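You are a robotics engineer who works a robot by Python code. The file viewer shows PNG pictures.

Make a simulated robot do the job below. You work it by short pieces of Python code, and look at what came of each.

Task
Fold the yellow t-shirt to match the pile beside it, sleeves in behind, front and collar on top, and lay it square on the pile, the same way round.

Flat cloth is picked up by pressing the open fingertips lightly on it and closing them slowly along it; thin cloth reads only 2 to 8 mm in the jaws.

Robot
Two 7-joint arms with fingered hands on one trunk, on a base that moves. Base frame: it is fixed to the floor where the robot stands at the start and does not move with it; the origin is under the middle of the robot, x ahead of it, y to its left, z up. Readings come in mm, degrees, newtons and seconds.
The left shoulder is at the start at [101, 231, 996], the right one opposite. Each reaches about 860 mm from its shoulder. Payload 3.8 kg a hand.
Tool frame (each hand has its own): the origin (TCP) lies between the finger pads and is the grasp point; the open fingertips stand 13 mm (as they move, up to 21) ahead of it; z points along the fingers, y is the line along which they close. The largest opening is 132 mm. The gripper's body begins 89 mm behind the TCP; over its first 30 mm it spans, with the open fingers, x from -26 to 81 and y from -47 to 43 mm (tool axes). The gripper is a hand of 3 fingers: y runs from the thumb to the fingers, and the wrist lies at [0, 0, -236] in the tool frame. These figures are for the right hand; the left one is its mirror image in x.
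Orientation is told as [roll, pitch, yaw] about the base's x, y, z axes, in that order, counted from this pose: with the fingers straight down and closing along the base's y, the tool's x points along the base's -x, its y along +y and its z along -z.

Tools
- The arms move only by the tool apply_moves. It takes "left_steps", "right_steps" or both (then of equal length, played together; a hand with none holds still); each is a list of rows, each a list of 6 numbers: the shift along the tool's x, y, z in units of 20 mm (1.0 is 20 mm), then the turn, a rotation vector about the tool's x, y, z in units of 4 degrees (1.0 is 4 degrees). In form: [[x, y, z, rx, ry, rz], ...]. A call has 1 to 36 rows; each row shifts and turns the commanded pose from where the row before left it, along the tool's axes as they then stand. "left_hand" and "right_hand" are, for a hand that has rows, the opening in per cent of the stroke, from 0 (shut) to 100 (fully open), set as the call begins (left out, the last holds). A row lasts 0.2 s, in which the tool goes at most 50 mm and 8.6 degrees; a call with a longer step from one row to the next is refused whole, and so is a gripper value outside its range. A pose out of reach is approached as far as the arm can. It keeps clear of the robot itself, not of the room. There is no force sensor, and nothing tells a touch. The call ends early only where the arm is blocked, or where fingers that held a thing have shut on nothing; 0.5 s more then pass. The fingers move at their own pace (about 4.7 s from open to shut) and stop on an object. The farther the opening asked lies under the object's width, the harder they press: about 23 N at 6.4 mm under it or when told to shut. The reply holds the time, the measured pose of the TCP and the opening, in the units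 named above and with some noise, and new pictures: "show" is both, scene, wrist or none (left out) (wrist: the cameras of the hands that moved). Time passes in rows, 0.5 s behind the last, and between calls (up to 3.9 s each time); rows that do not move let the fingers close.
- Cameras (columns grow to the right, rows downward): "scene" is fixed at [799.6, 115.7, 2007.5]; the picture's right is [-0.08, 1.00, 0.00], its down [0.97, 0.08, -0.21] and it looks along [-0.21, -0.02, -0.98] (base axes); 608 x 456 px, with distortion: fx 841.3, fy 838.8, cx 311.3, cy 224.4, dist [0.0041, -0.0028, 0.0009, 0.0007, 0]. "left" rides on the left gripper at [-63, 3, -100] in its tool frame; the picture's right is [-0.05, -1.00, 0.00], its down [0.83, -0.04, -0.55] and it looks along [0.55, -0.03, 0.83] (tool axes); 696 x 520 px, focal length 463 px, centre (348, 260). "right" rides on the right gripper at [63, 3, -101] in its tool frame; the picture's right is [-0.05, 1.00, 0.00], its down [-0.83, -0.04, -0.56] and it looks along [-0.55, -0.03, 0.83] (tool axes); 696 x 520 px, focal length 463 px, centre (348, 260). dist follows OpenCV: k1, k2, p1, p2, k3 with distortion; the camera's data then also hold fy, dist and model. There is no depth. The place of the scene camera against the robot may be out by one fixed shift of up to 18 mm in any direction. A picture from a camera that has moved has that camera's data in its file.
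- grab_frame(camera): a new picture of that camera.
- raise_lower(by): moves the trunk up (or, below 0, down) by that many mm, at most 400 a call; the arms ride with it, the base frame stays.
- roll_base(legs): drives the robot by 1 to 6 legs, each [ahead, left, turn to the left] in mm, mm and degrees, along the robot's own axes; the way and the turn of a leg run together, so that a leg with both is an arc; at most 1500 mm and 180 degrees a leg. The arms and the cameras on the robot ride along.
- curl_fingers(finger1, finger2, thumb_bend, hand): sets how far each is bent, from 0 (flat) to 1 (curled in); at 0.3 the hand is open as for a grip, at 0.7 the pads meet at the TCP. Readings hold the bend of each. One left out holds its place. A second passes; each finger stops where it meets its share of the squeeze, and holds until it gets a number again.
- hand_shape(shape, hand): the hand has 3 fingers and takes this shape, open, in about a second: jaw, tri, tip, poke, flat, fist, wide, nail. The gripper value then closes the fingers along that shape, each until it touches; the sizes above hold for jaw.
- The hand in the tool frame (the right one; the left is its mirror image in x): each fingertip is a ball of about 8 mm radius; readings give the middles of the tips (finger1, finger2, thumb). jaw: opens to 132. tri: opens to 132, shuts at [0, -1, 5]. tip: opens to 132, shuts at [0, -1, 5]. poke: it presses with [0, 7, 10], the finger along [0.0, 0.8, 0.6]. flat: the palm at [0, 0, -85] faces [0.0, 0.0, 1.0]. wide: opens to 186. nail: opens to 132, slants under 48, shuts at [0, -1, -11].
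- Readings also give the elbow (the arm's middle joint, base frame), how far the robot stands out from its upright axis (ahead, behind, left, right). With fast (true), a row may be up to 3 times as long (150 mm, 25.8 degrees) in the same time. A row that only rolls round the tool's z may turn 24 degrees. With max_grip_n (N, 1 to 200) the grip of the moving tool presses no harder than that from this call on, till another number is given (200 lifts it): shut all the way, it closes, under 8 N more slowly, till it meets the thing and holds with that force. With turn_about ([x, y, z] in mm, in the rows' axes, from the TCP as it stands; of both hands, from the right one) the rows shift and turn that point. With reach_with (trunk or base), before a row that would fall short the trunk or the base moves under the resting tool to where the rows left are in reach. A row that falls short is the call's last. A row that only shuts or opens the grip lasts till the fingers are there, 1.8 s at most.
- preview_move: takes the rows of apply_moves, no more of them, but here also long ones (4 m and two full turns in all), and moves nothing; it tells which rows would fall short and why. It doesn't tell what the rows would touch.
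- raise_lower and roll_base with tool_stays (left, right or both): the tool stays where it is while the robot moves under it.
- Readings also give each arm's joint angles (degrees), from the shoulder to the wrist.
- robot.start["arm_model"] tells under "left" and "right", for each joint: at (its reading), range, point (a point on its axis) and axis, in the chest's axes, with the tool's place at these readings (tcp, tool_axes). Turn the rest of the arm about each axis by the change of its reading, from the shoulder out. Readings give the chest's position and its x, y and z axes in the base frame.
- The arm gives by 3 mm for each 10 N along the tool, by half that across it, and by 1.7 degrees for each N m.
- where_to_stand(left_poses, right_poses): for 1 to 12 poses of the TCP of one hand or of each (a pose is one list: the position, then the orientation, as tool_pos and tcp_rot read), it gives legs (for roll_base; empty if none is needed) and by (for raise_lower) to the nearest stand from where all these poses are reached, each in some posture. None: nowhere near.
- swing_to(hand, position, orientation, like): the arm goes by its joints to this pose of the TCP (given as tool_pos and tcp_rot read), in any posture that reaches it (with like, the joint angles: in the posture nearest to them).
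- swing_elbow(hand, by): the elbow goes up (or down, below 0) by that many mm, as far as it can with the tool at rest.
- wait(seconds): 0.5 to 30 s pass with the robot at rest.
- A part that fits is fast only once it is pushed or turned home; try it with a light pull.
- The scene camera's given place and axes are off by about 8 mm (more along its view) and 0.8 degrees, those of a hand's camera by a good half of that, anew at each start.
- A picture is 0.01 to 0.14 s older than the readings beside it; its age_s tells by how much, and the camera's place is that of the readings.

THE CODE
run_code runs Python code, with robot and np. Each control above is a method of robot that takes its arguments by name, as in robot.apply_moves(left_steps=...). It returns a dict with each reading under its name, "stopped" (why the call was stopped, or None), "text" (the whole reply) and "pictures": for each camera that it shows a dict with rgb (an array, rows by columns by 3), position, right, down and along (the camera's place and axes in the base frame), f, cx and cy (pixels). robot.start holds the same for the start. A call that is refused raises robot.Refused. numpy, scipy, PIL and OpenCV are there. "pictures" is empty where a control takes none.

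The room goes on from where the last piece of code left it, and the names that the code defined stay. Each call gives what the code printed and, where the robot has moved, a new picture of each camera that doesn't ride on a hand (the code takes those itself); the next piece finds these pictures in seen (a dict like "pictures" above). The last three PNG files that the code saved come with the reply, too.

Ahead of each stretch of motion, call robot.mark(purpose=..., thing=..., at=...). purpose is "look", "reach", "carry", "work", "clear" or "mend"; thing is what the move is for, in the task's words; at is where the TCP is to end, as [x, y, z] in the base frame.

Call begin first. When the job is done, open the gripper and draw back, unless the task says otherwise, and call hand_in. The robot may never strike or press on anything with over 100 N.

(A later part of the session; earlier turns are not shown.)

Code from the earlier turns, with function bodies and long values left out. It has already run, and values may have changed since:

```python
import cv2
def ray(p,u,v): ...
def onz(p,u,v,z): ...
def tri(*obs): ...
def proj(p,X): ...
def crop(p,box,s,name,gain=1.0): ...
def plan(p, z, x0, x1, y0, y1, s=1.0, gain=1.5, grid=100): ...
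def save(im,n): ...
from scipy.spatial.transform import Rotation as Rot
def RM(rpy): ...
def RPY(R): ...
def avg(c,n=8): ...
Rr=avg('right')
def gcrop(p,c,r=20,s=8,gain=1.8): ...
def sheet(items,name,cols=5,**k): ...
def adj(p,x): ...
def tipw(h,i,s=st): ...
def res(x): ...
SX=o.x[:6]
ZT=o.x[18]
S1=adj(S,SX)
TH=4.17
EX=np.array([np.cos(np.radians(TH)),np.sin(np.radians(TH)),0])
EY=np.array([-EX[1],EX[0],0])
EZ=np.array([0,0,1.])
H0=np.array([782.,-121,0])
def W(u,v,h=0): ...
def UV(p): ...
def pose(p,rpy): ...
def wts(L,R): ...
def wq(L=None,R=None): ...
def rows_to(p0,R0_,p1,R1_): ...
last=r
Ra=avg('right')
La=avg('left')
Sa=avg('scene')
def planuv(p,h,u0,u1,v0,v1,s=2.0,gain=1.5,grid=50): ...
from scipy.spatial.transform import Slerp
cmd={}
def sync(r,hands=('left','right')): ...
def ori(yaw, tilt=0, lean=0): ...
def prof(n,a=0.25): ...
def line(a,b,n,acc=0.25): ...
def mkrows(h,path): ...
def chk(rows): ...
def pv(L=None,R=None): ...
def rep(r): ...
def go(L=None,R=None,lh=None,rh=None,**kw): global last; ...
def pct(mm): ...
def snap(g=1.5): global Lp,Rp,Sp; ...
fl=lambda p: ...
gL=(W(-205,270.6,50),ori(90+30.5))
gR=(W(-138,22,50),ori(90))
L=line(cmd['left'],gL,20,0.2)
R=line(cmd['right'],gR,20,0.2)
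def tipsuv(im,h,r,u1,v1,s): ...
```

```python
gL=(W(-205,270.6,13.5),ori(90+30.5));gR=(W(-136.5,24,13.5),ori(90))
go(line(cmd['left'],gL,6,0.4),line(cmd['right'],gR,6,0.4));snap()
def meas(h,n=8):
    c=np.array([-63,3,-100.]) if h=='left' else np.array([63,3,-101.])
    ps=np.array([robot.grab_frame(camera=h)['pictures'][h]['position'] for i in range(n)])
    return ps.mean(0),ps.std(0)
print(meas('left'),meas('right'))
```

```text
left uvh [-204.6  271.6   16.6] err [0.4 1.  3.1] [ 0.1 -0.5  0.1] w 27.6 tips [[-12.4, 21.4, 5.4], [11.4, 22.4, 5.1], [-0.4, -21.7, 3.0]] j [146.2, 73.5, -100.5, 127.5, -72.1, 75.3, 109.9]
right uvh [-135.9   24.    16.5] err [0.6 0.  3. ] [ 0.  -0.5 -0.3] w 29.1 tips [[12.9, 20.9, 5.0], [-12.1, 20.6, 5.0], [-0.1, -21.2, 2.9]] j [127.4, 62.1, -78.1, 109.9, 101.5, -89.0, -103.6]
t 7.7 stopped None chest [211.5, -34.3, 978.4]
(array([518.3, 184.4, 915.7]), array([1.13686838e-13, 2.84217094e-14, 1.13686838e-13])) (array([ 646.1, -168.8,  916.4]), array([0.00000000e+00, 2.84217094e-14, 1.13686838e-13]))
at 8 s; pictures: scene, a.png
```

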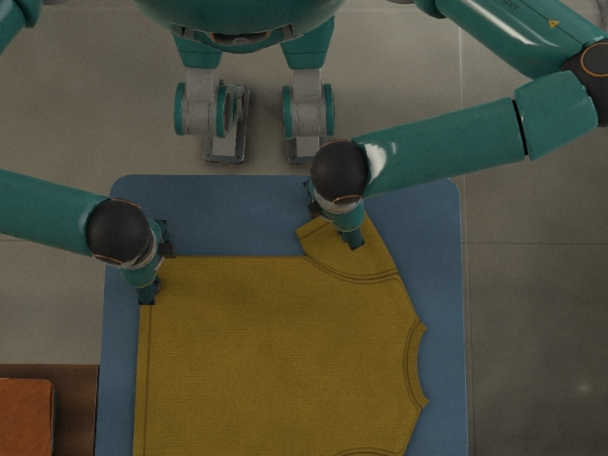

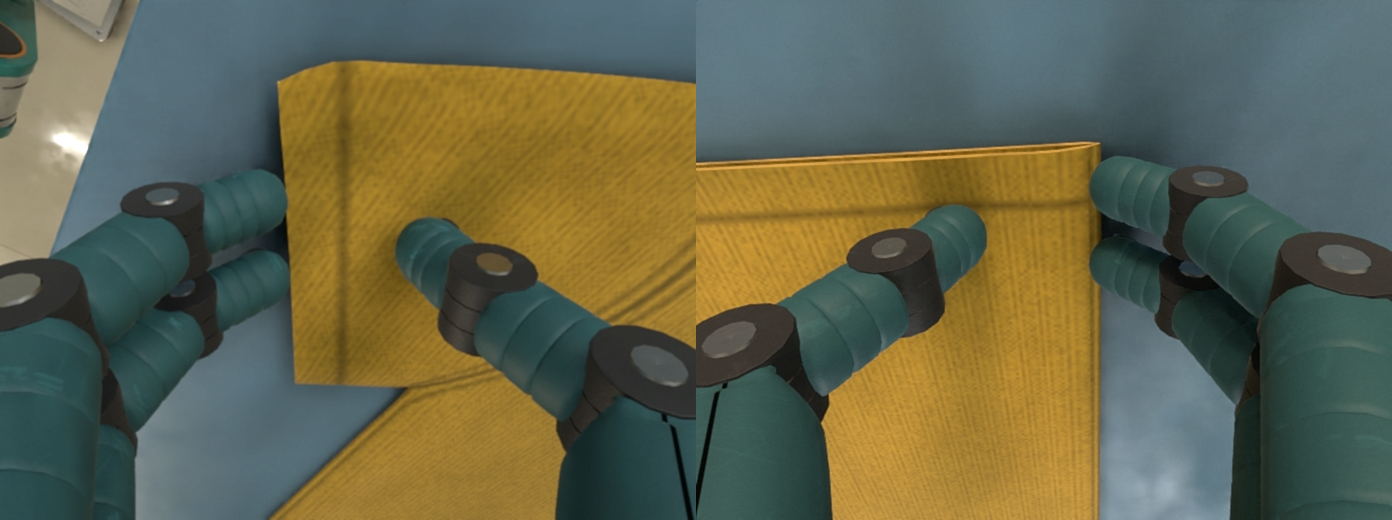

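```python
def closing(h,d,tilt,n=5,m=3,dz=0):
    p,R=cmd[h];y=R[:,1].copy();y[2]=0;y/=np.linalg.norm(y)
    R2=R@Rot.from_rotvec(np.radians([tilt,0,0])).as_matrix()
    path=[(p+y*d*(i+1)/n+EZ*dz*(i+1)/n,R2) for i in range(n)]
    return path+[path[-1]]*m
go(closing('left',-10,3),closing('right',-10,3),0,0);snap()
```

```text
left uvh [-196.6  275.5   16.4] err [-0.2 -0.2  2.9] [-0.1 -0.3  0. ] w 0.0 tips [[-11.9, 5.1, 5.2], [11.8, 3.0, 5.0], [-0.2, -8.0, 4.9]] j [146.6, 73.2, -100.8, 127.8, -74.6, 76.0, 111.0]
right uvh [-125.2   24.7   17. ] err [1.3 0.7 3.5] [ 0.2 -0.3  0.1] w 0.0 tips [[12.1, 3.7, 5.0], [-11.9, 4.7, 5.0], [-1.0, -8.6, 4.1]] j [127.4, 62.3, -78.0, 110.2, 98.8, -88.2, -103.8]
t 9.8 stopped None chest [211.7, -34.2, 978.3]
at 10 s; pictures: scene, a.png
```

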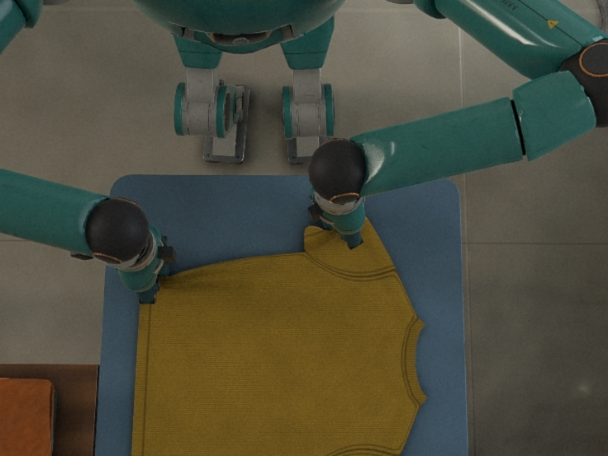

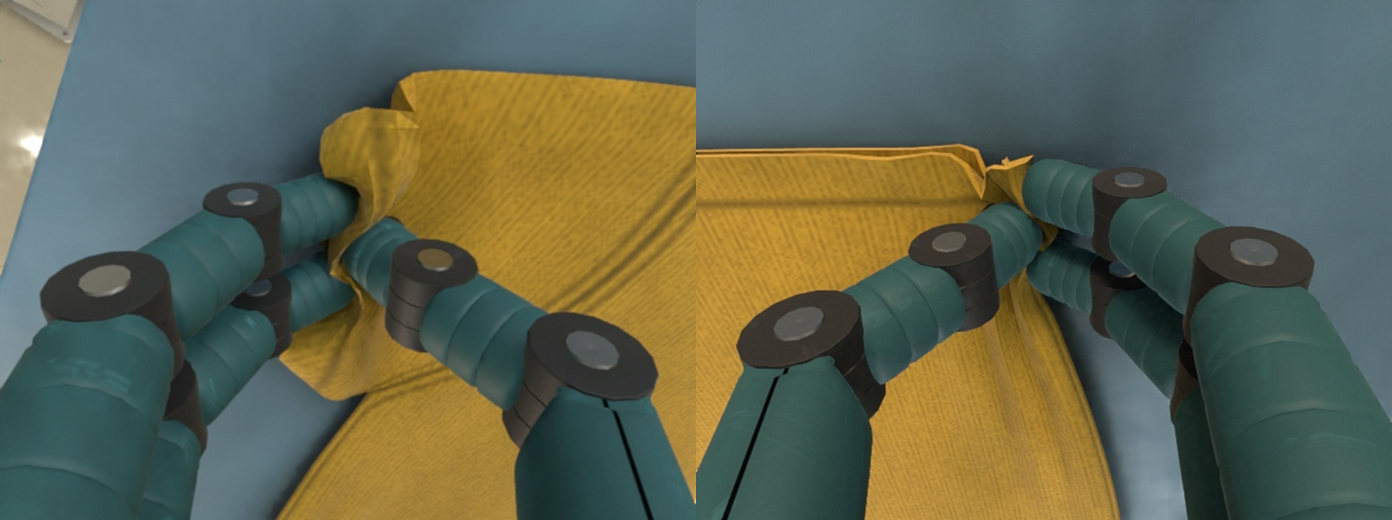

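```python
save(planuv(Sp,3,-280,130,-60,450,2.0),'b.png')
def spline_path(keys,n,acc=0.2,ts=None):
    # keys: list of (u,v,h,yaw,tilt,lean); smooth curve through them, trapezoid speed
    from scipy.interpolate import PchipInterpolator,CubicSpline
    K=np.array(keys,float);t=np.linspace(0,1,len(K)) if ts is None else np.array(ts)
    f=PchipInterpolator(t,K) if len(K)>2 else (lambda s:K[0]+(K[1]-K[0])*s)
    return [(W(*f(s)[:3]),ori(*f(s)[3:])) for s in prof(n,acc)]
print(UV(cmd['left'][0]),UV(cmd['right'][0]))
kL=[(-196.4,275.7,13.5,120.5,3,0),(-178,276,52,114,1,0),(-140,276,92,103,-1,0),(-88,276,115,90,-3,0),(-38,276,95,77,-6,0),(0,276,58,66,-8,0),(19,276,27,60,-10,0)]
kR=[(-126.5,24,13.5,90,3,0),(-121,24,32,90,0,0),(-107,24,48,90,-4,0),(-88,24,56,90,-8,0),(-69,24,51,90,-12,0),(-56,24,39,90,-16,0),(-49,24,27,90,-20,0)]
FL=spline_path(kL,24);FR=spline_path(kR,24)
if pv(FL,FR):
    robot.mark(purpose='work',thing='yellow t-shirt: fold the near side and sleeve in',at=fl(FL[-1][0]))
    go(FL[:12],FR[:12]);snap()
```

```text
[-196.3837084   275.67538363   13.5       ] [-126.5   24.    13.5]
L 24 (np.float64(18.8), np.float64(4.3))
R 24 (np.float64(7.0), np.float64(1.3))
every row is in reach
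left fingertips at the last pose, as now bent (base frame): [[780.0, 170.0, 822.0], [771.0, 147.0, 821.0], [787.0, 153.0, 820.0]]
right fingertips at the last pose, as now bent (base frame): [[727.0, -113.0, 823.0], [726.0, -89.0, 822.0], [738.0, -100.0, 819.0]]
left uvh [-88.7 276.7 114.6] err [-0.7  0.7 -0.4] [ 0.1  0.1 -0.2] w 0.0 tips [[-11.9, 5.1, 5.2], [11.8, 3.0, 5.0], [-0.2, -8.0, 4.9]] j [147.1, 64.6, -94.0, 91.5, -62.2, 93.4, 56.1]
right uvh [-87.3  24.4  55.6] err [ 0.7  0.4 -0.4] [ 0.1  0.  -0.2] w 0.0 tips [[12.1, 3.7, 5.0], [-11.3, 2.7, 4.7], [-1.0, -8.6, 4.1]] j [130.4, 55.6, -77.8, 87.5, 109.8, -98.2, -117.8]
t 12.7 stopped None chest [212.0, -34.1, 978.4]
at 13 s; pictures: scene, b.png, a.png
```

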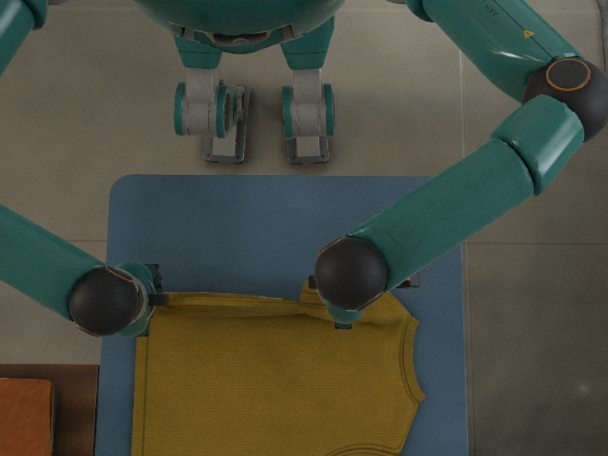

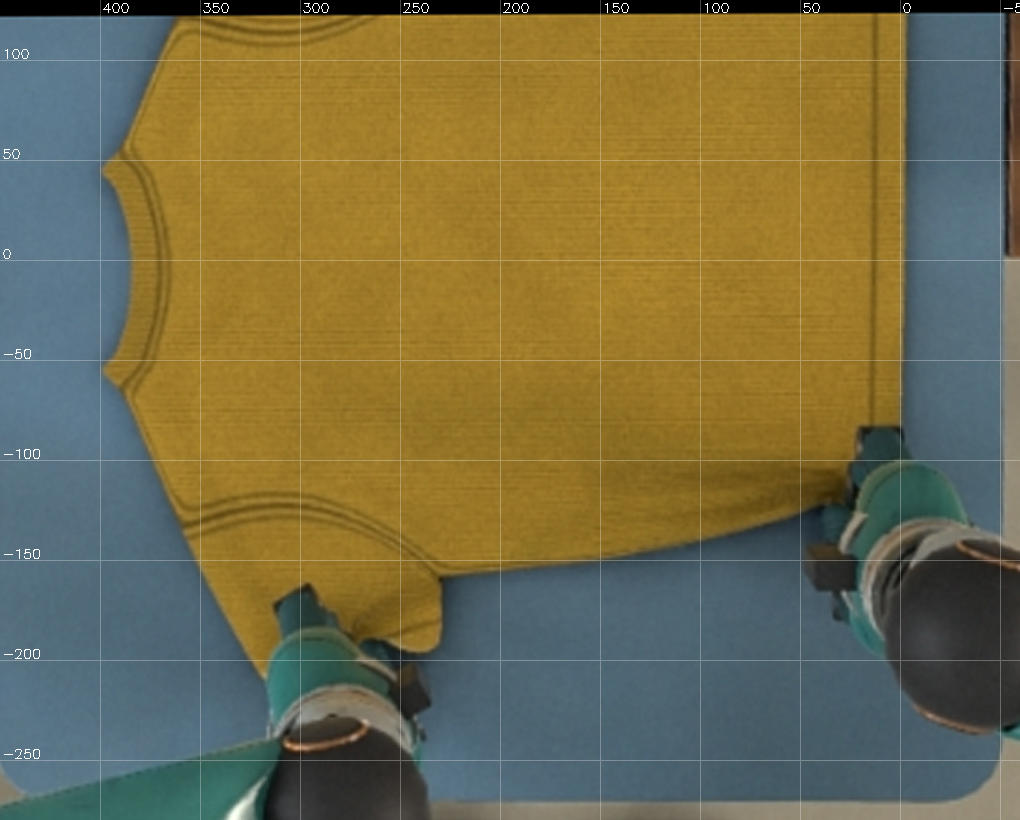

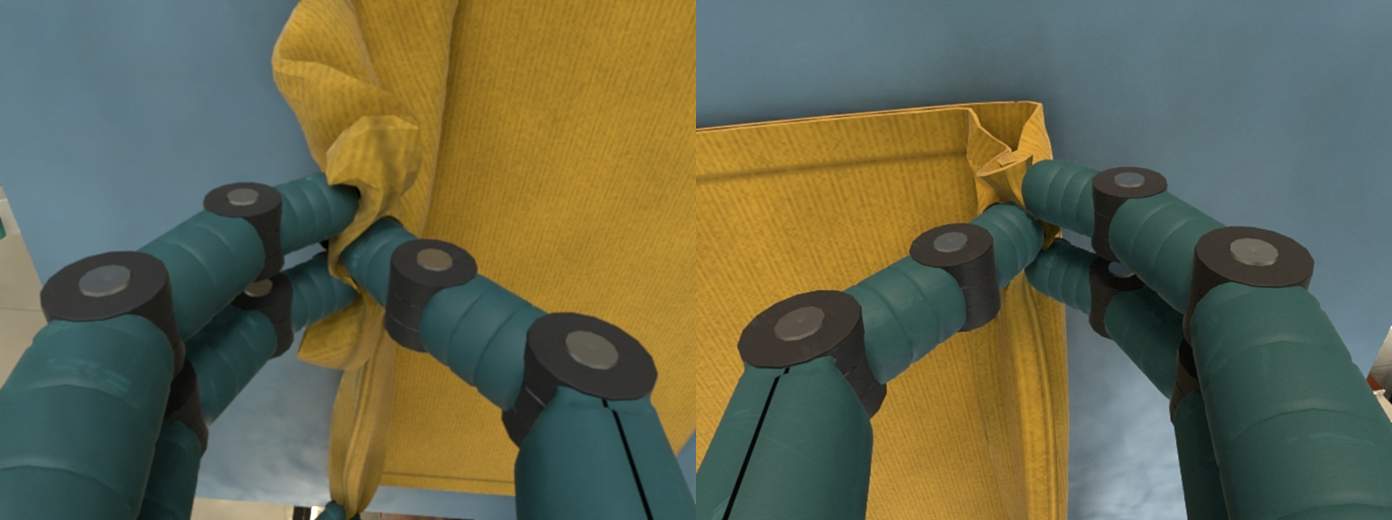

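```python
go(FL[12:],FR[12:]);snap()
save(planuv(Sp,6,-180,130,-60,450,2.2),'b.png')
```

```text
left uvh [ 19.  277.   26.8] err [-0.   1.  -0.2] [0.  0.1 0.2] w 0.0 tips [[-11.9, 5.1, 5.2], [11.8, 3.0, 5.0], [-0.2, -8.0, 4.9]] j [133.9, 43.3, -94.1, 51.9, -69.8, 98.4, 6.2]
right uvh [-48.5  24.1  26.8] err [ 0.5  0.1 -0.2] [ 0.2  0.  -0.2] w 0.0 tips [[12.1, 3.7, 5.0], [-11.3, 2.7, 4.7], [-0.3, -7.4, 4.2]] j [127.0, 43.9, -79.0, 60.4, 112.1, -106.9, -132.6]
t 15.9 stopped None chest [212.0, -34.1, 978.4]
at 16 s; pictures: scene, a.png, b.png
```

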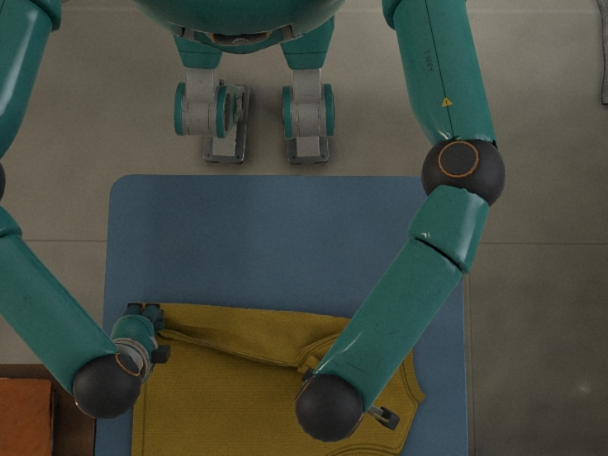

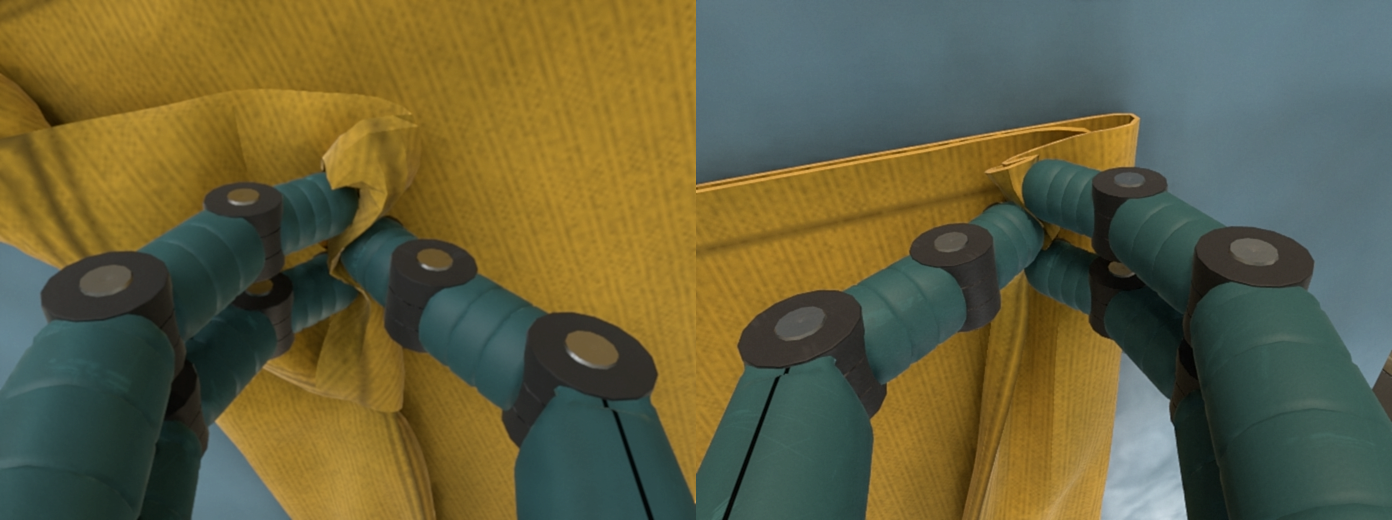

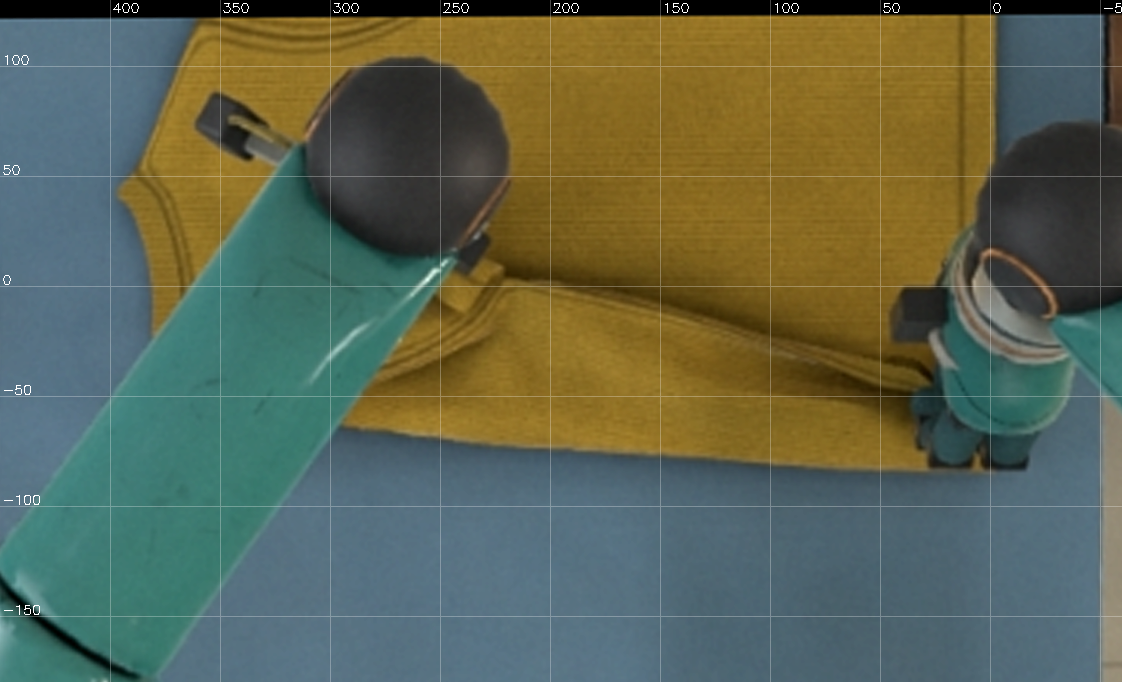

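```python
kL=[(19,276,27,60,-10,0),(-25,276,72,72,-7,0),(-62,276,104,84,-4,0),(-97,276,100,92,-2,0)]
kR=[(-49,24,27,90,-20,0),(-60,24,38,90,-16,0),(-73,24,47,90,-12,0),(-87,24,48,90,-8,0)]
A=spline_path(kL,11,0.25);B=spline_path(kR,11,0.25)
if pv(A,B):
    robot.mark(purpose='mend',thing='yellow t-shirt: lay the near fold farther out',at=fl(W(-13,276,26)))
    go(A,B);snap()
    save(planuv(Sp,6,-180,130,-60,450,2.2),'b.png')
```

```text
L 11 (np.float64(21.3), np.float64(4.7))
R 11 (np.float64(6.1), np.float64(1.5))
every row is in reach
left fingertips at the last pose, as now bent (base frame): [[658.0, 159.0, 894.0], [663.0, 136.0, 894.0], [672.0, 149.0, 895.0]]
right fingertips at the last pose, as now bent (base frame): [[690.0, -116.0, 842.0], [689.0, -92.0, 842.0], [700.0, -103.0, 842.0]]
left uvh [-97.8 276.5 100.3] err [-0.8  0.5  0.3] [0.3 0.2 0.1] w 0.0 tips [[-11.9, 5.1, 5.2], [11.8, 3.0, 5.0], [-0.2, -8.0, 4.9]] j [146.5, 66.2, -94.1, 96.1, -63.6, 91.1, 60.8]
right uvh [-86.2  23.6  47.8] err [ 0.8 -0.4 -0.2] [ 0.1 -0.1 -0.2] w 0.0 tips [[12.1, 3.7, 5.0], [-11.3, 2.7, 4.7], [0.0, -8.3, 4.4]] j [130.0, 55.7, -78.3, 87.8, 109.4, -97.4, -117.9]
t 19.1 stopped None chest [212.7, -34.5, 977.1]
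at 19 s; pictures: scene, a.png, b.png
```

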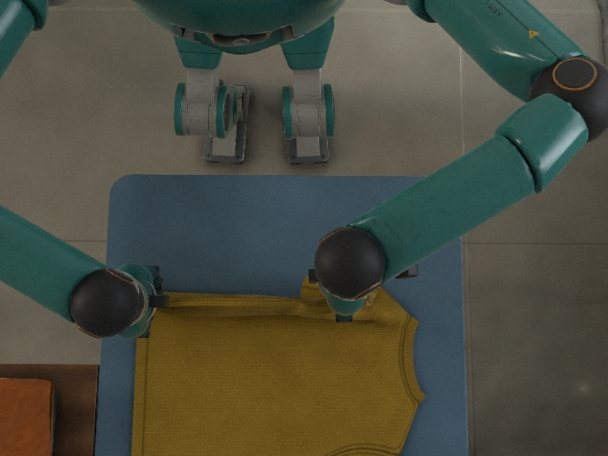

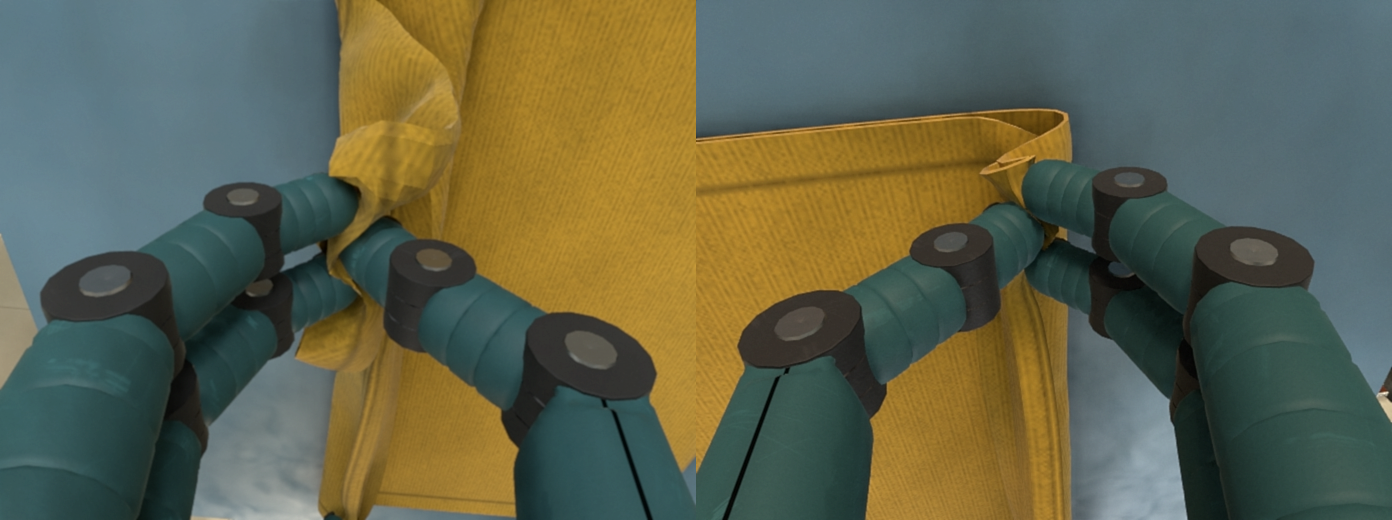

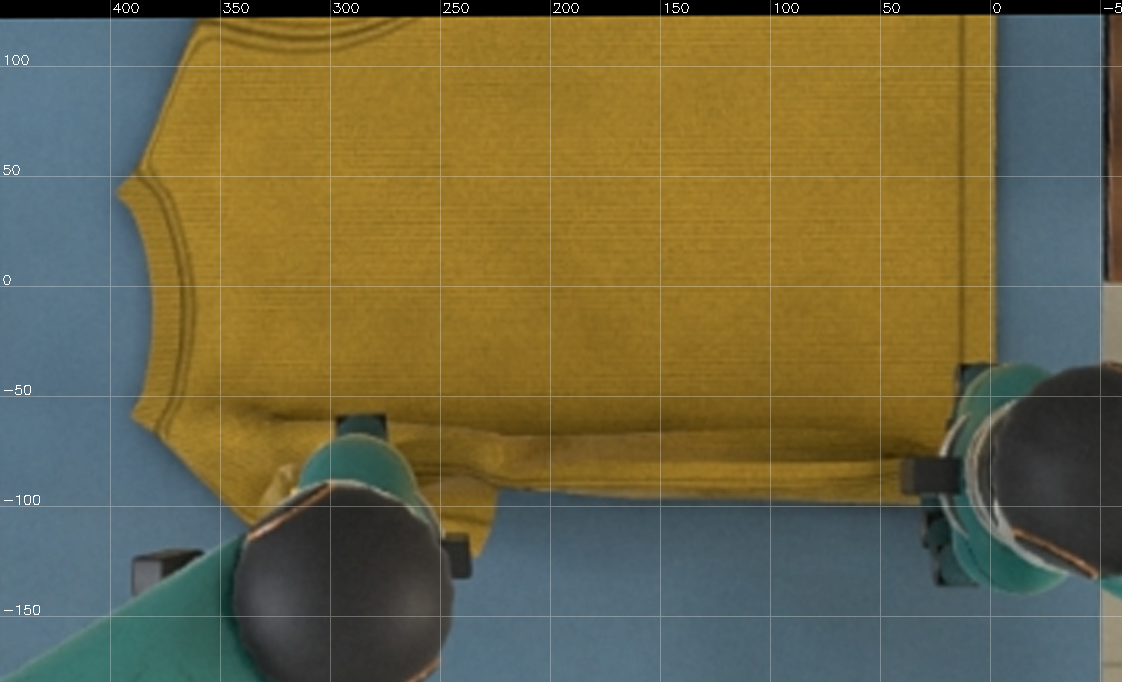

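```python
A=spline_path([(-97,276,100,92,-2,0),(-13,276,26,62,-10,0)],12,0.25);B=spline_path([(-87,24,48,90,-8,0),(-50,24,25,90,-20,0)],12,0.25)
if pv(A,B):
    go(A,B);snap()
    save(planuv(Sp,6,-180,130,-60,450,2.2),'b.png')
```

```text
L 12 (np.float64(12.4), np.float64(3.4))
R 12 (np.float64(4.8), np.float64(1.3))
every row is in reach
left fingertips at the last pose, as now bent (base frame): [[748.0, 167.0, 821.0], [740.0, 144.0, 820.0], [755.0, 151.0, 820.0]]
right fingertips at the last pose, as now bent (base frame): [[726.0, -113.0, 820.0], [725.0, -89.0, 820.0], [737.0, -100.0, 817.0]]
left uvh [-13.6 276.   26.2] err [-0.6  0.   0.2] [-0.  -0.1  0. ] w 0.0 tips [[-11.9, 5.1, 5.2], [11.8, 3.0, 5.0], [-0.2, -8.0, 4.9]] j [135.2, 49.7, -95.0, 66.3, -67.9, 95.4, 15.6]
right uvh [-49.9  24.3  25. ] err [ 0.1  0.3 -0. ] [ 0.2  0.2 -0.2] w 0.0 tips [[12.1, 3.7, 5.0], [-11.3, 2.7, 4.7], [0.0, -7.0, 4.5]] j [127.0, 44.1, -79.4, 60.9, 112.5, -106.6, -132.5]
t 22.0 stopped None chest [212.0, -34.4, 978.5]
at 22 s; pictures: scene, a.png, b.png
```

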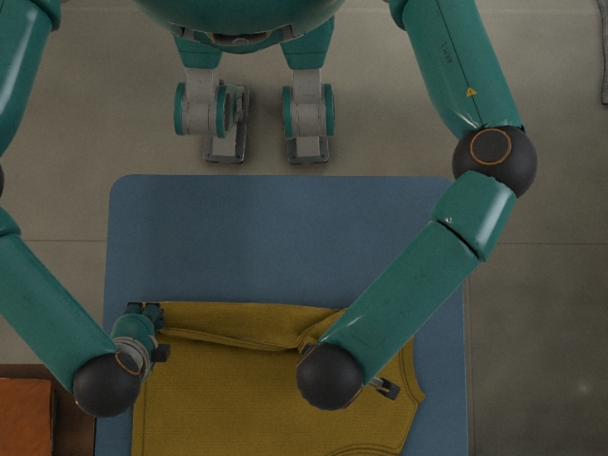

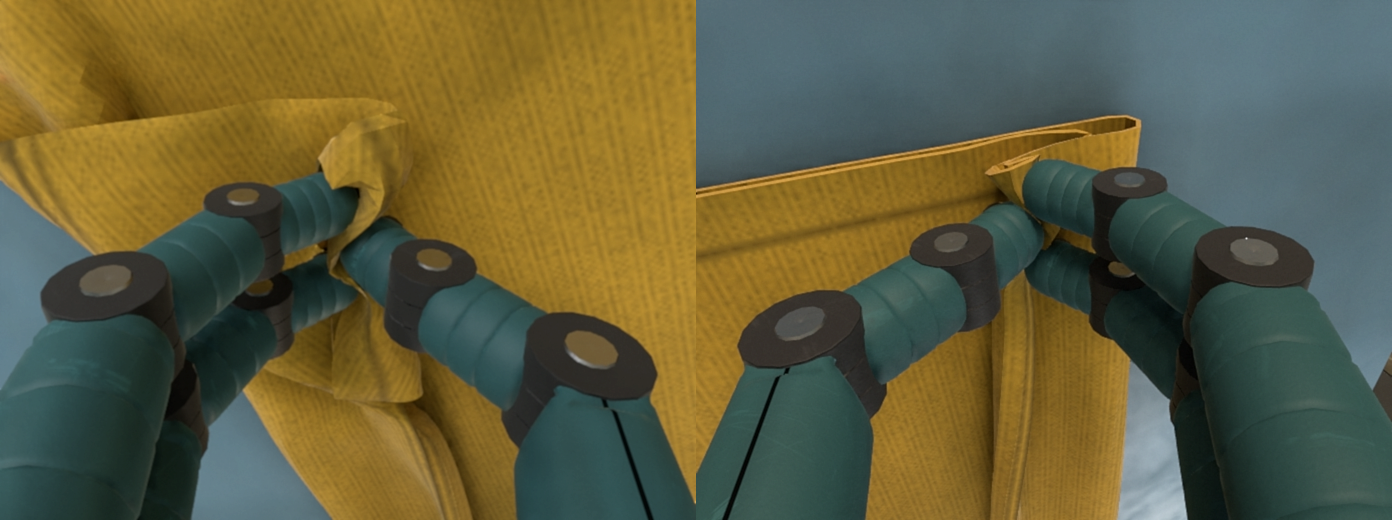

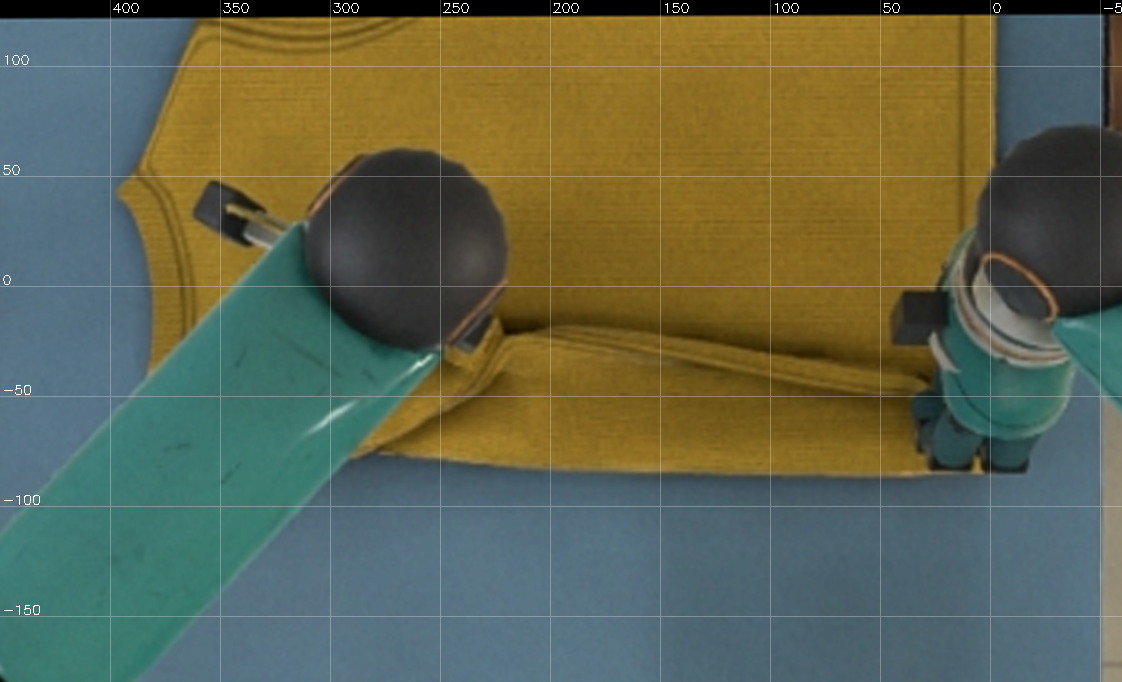

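```python
save(np.hstack([planuv(Lp,7,-130,80,180,410,2.8),planuv(Rp,7,-130,80,-20,210,2.8)]),'b.png')
crop(Lp,(0,0,450,520),2,'c.png',1.5)
```

```text
at 22 s; pictures: b.png, c.png
```

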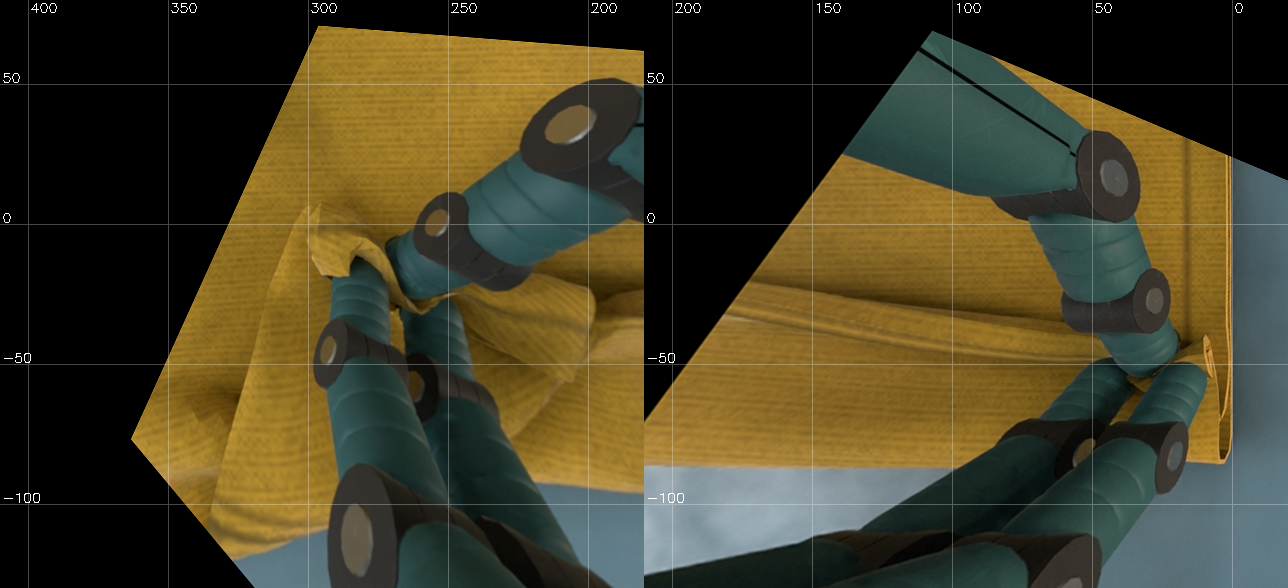

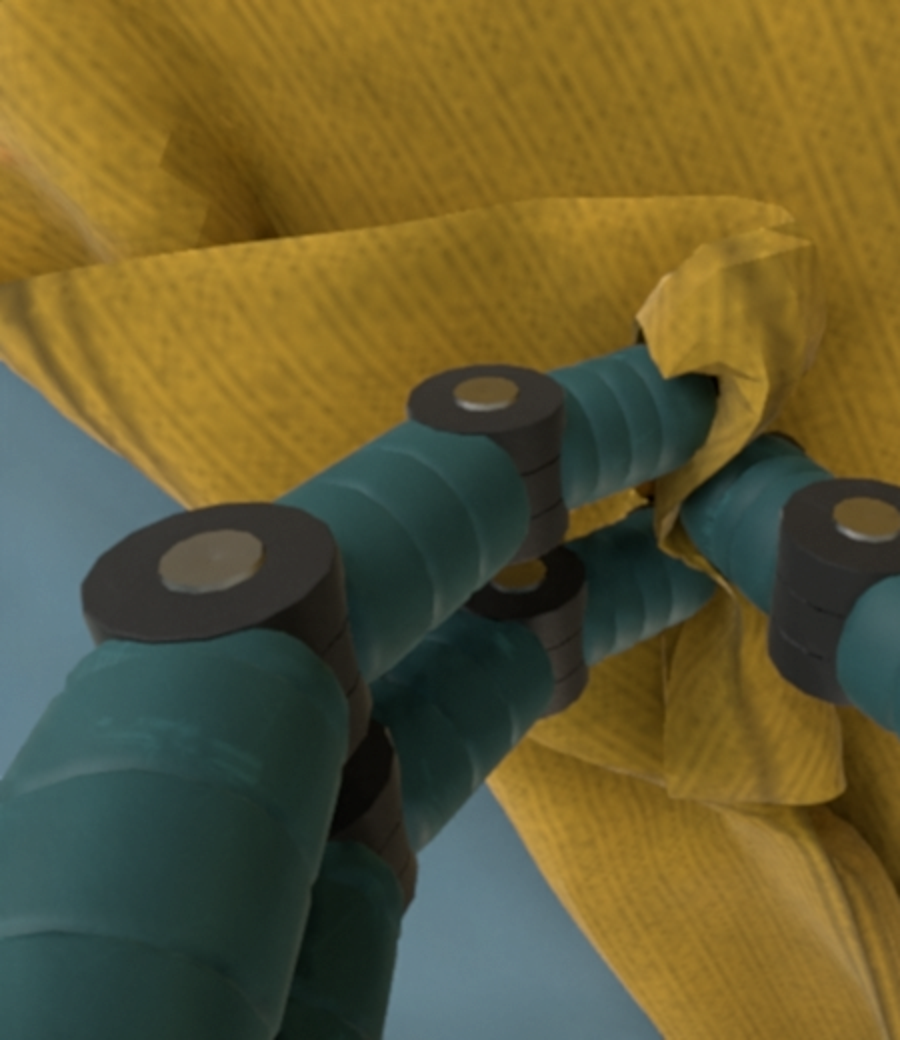

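```python
kL=[(-13,276,26,62,-10,0),(-3,272,25,62,-10,0),(12,268,30,61,-7,0),(35,266,62,60,-3,0),(50,266,110,58,0,0)]
kR=[(-50,24,25,90,-20,0),(-39,24,25,90,-19,0),(-24,24,29,90,-14,0),(-3,24,60,90,-6,0),(12,24,110,90,0,0)]
A=spline_path(kL,16,0.12,ts=[0,.3,.5,.75,1]);B=spline_path(kR,16,0.12,ts=[0,.3,.5,.75,1])
if pv(A,B):
    robot.mark(purpose='clear',thing='yellow t-shirt, near side',at=fl(A[-1][0]))
    go(A,B,pct(28),pct(28));snap()
    save(planuv(Sp,6,-180,130,-60,450,2.2),'b.png')
```

```text
L 16 (np.float64(14.7), np.float64(1.4))
R 16 (np.float64(15.3), np.float64(2.4))
every row is in reach
left fingertips at the last pose, as now bent (base frame): [[813.0, 161.0, 904.0], [803.0, 139.0, 904.0], [819.0, 144.0, 905.0]]
right fingertips at the last pose, as now bent (base frame): [[789.0, -108.0, 904.0], [789.0, -84.0, 904.0], [799.0, -96.0, 905.0]]
left uvh [ 49.5 266.1 110.2] err [-0.5  0.1  0.2] [ 0.2  0.1 -0.1] w 28.9 tips [[-11.9, 21.7, 4.9], [12.1, 22.2, 5.3], [-0.1, -23.1, 4.2]] j [140.7, 43.2, -91.6, 45.8, -70.3, 98.4, 0.7]
right uvh [ 12.8  23.4 109.5] err [ 0.8 -0.6 -0.5] [ 0.2  0.  -0.1] w 27.9 tips [[11.0, 21.9, 5.2], [-12.1, 21.8, 5.6], [0.8, -23.0, 3.8]] j [136.6, 46.0, -78.9, 60.4, 102.9, -101.1, -134.4]
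t 26.3 stopped None chest [212.3, -34.2, 977.9]
at 26 s; pictures: scene, a.png, b.png
```

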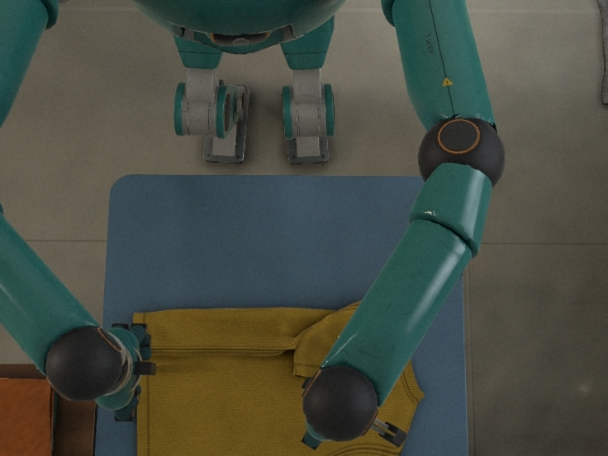

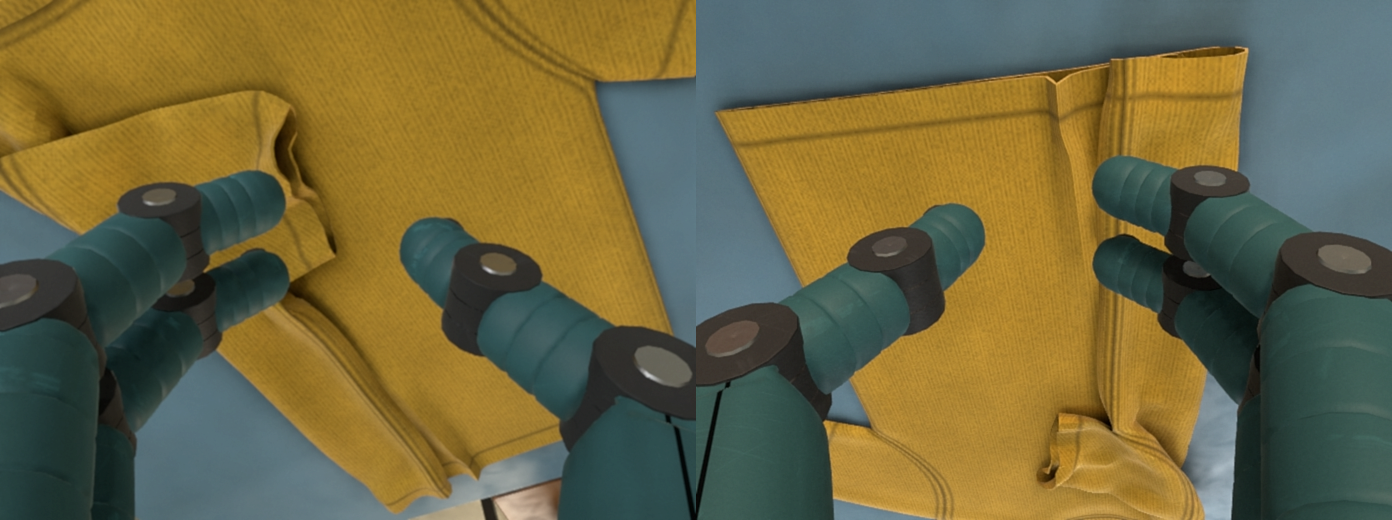

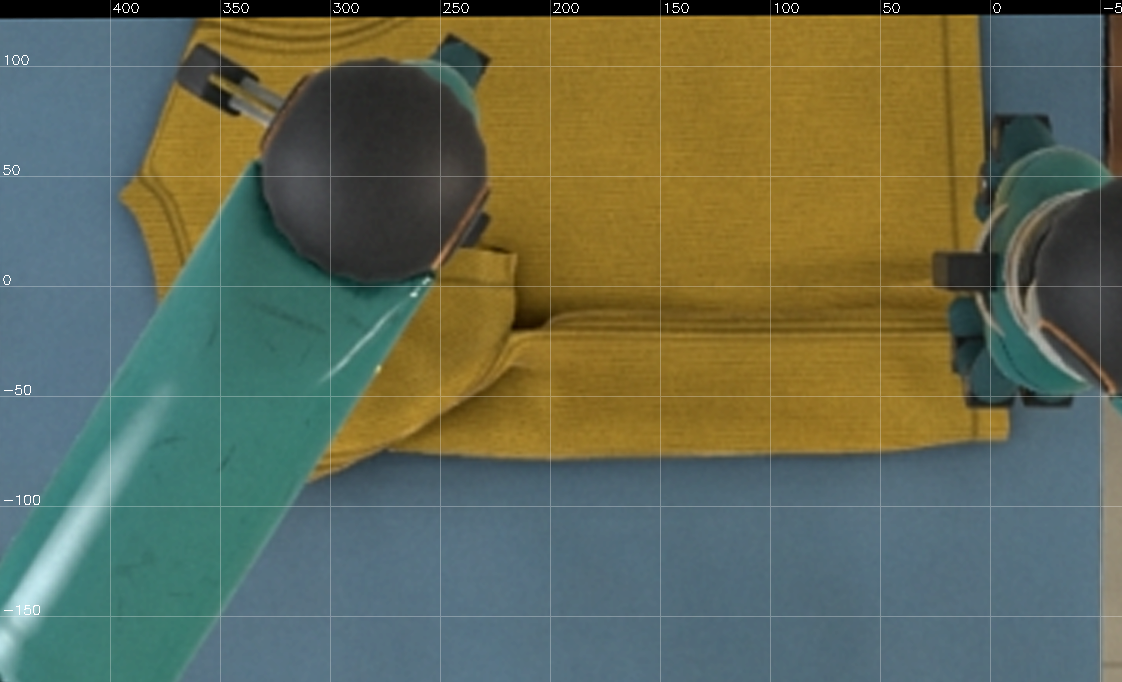

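```python
save(planuv(Rp,5,-130,270,-60,450,2.2),'b.png');save(planuv(Lp,5,-130,270,-60,450,2.2),'c.png')
for n,p,uv in [('hemF',Rp,(21,111)),('hem fold',Rp,(552,49)),('pitF R',Rp,(176,428)),('pitF L',Lp,(594,81)),('neckF',Sp,(424,399))]:
    print(n,UV(onz(p,*uv,ZT+4)).round(1))
crop(Rp,(330,20,600,220),4,'a.png',1.5)
```

```text
hemF [158.5  12.4   4. ]
hem fold [-70.4  -0.4   4. ]
pitF R [148.4 236.1   4. ]
pitF L [148.6 229.7   4. ]
neckF [ 47.2 395.9   4. ]
at 26 s; pictures: b.png, c.png, a.png
```

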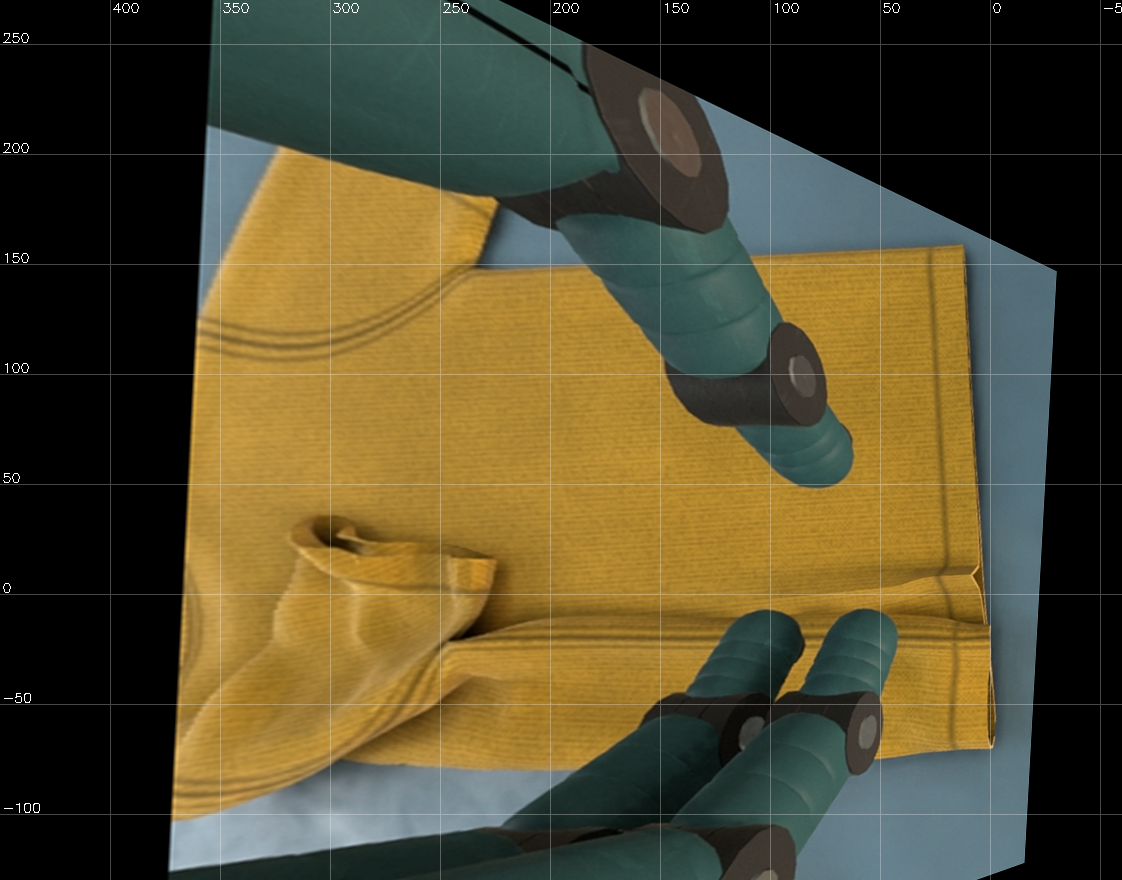

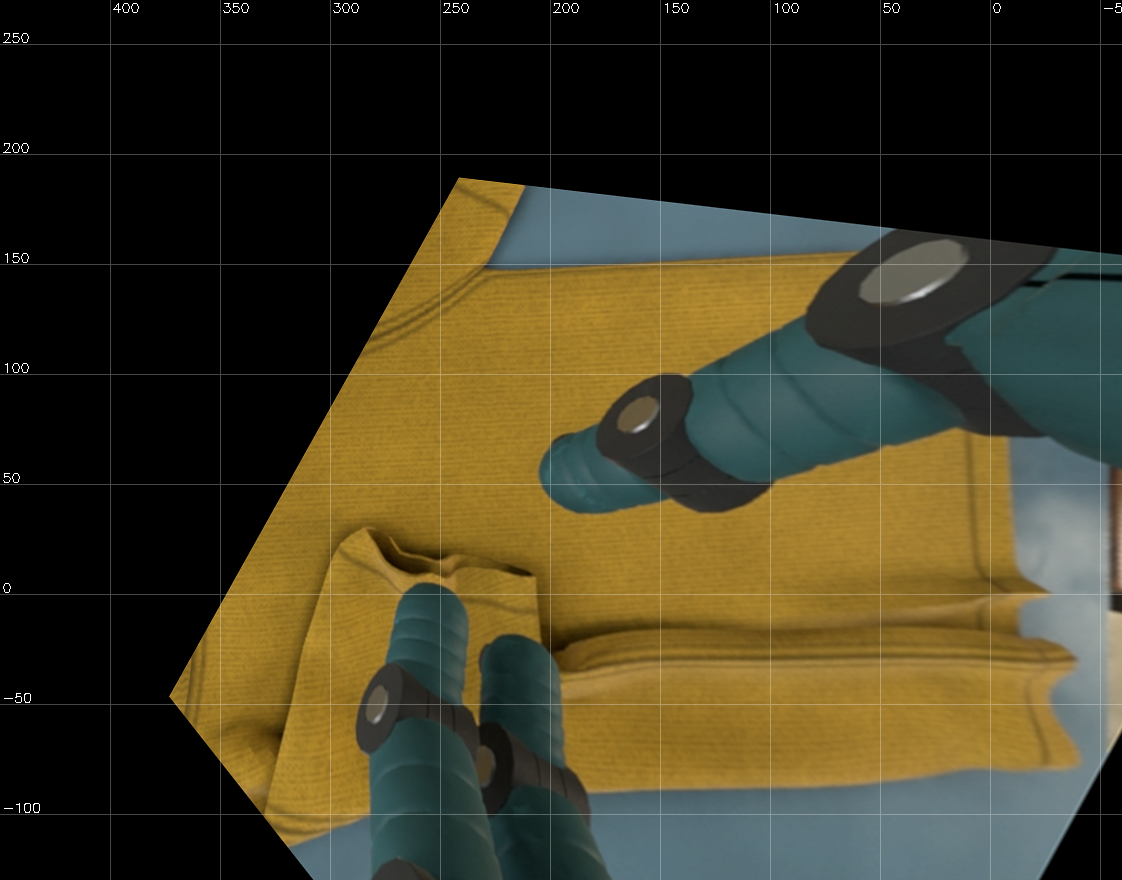

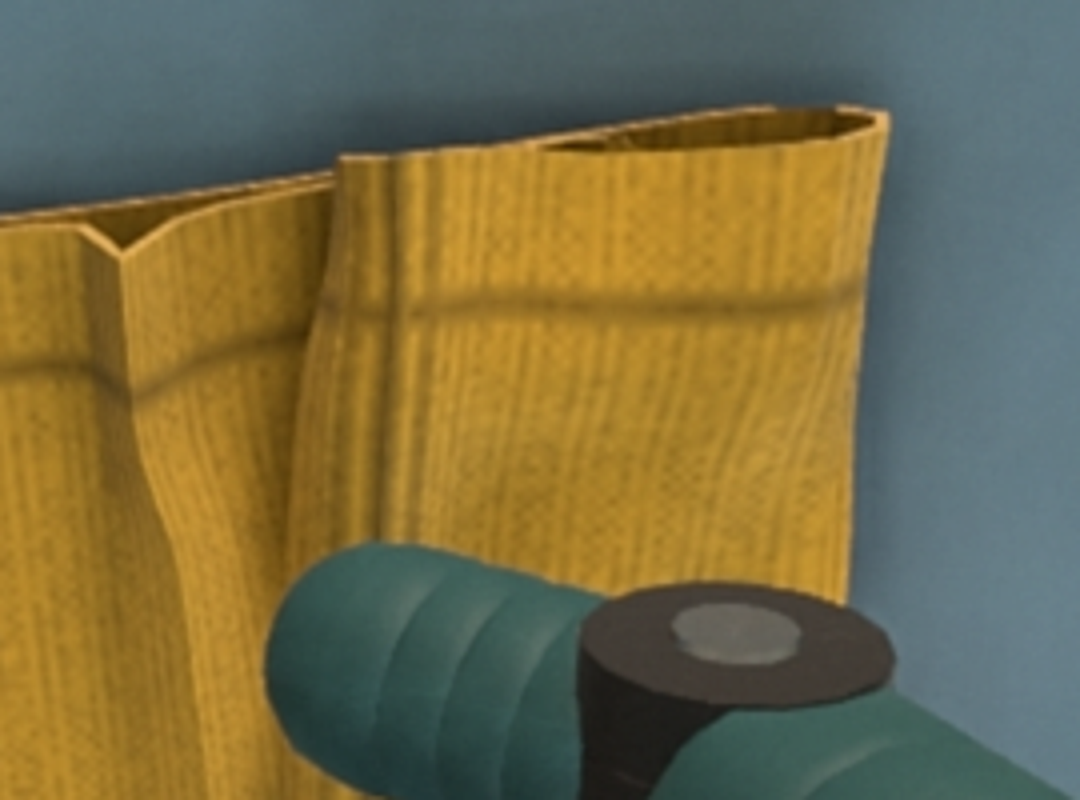

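```python
crop(Lp,(0,40,350,340),3.5,'a.png',1.6);crop(Rp,(320,380,560,520),5,'b.png',1.5);crop(Sp,(270,270,450,456),5,'c.png',1.8)
```

```text
at 26 s; pictures: a.png, b.png, c.png
```

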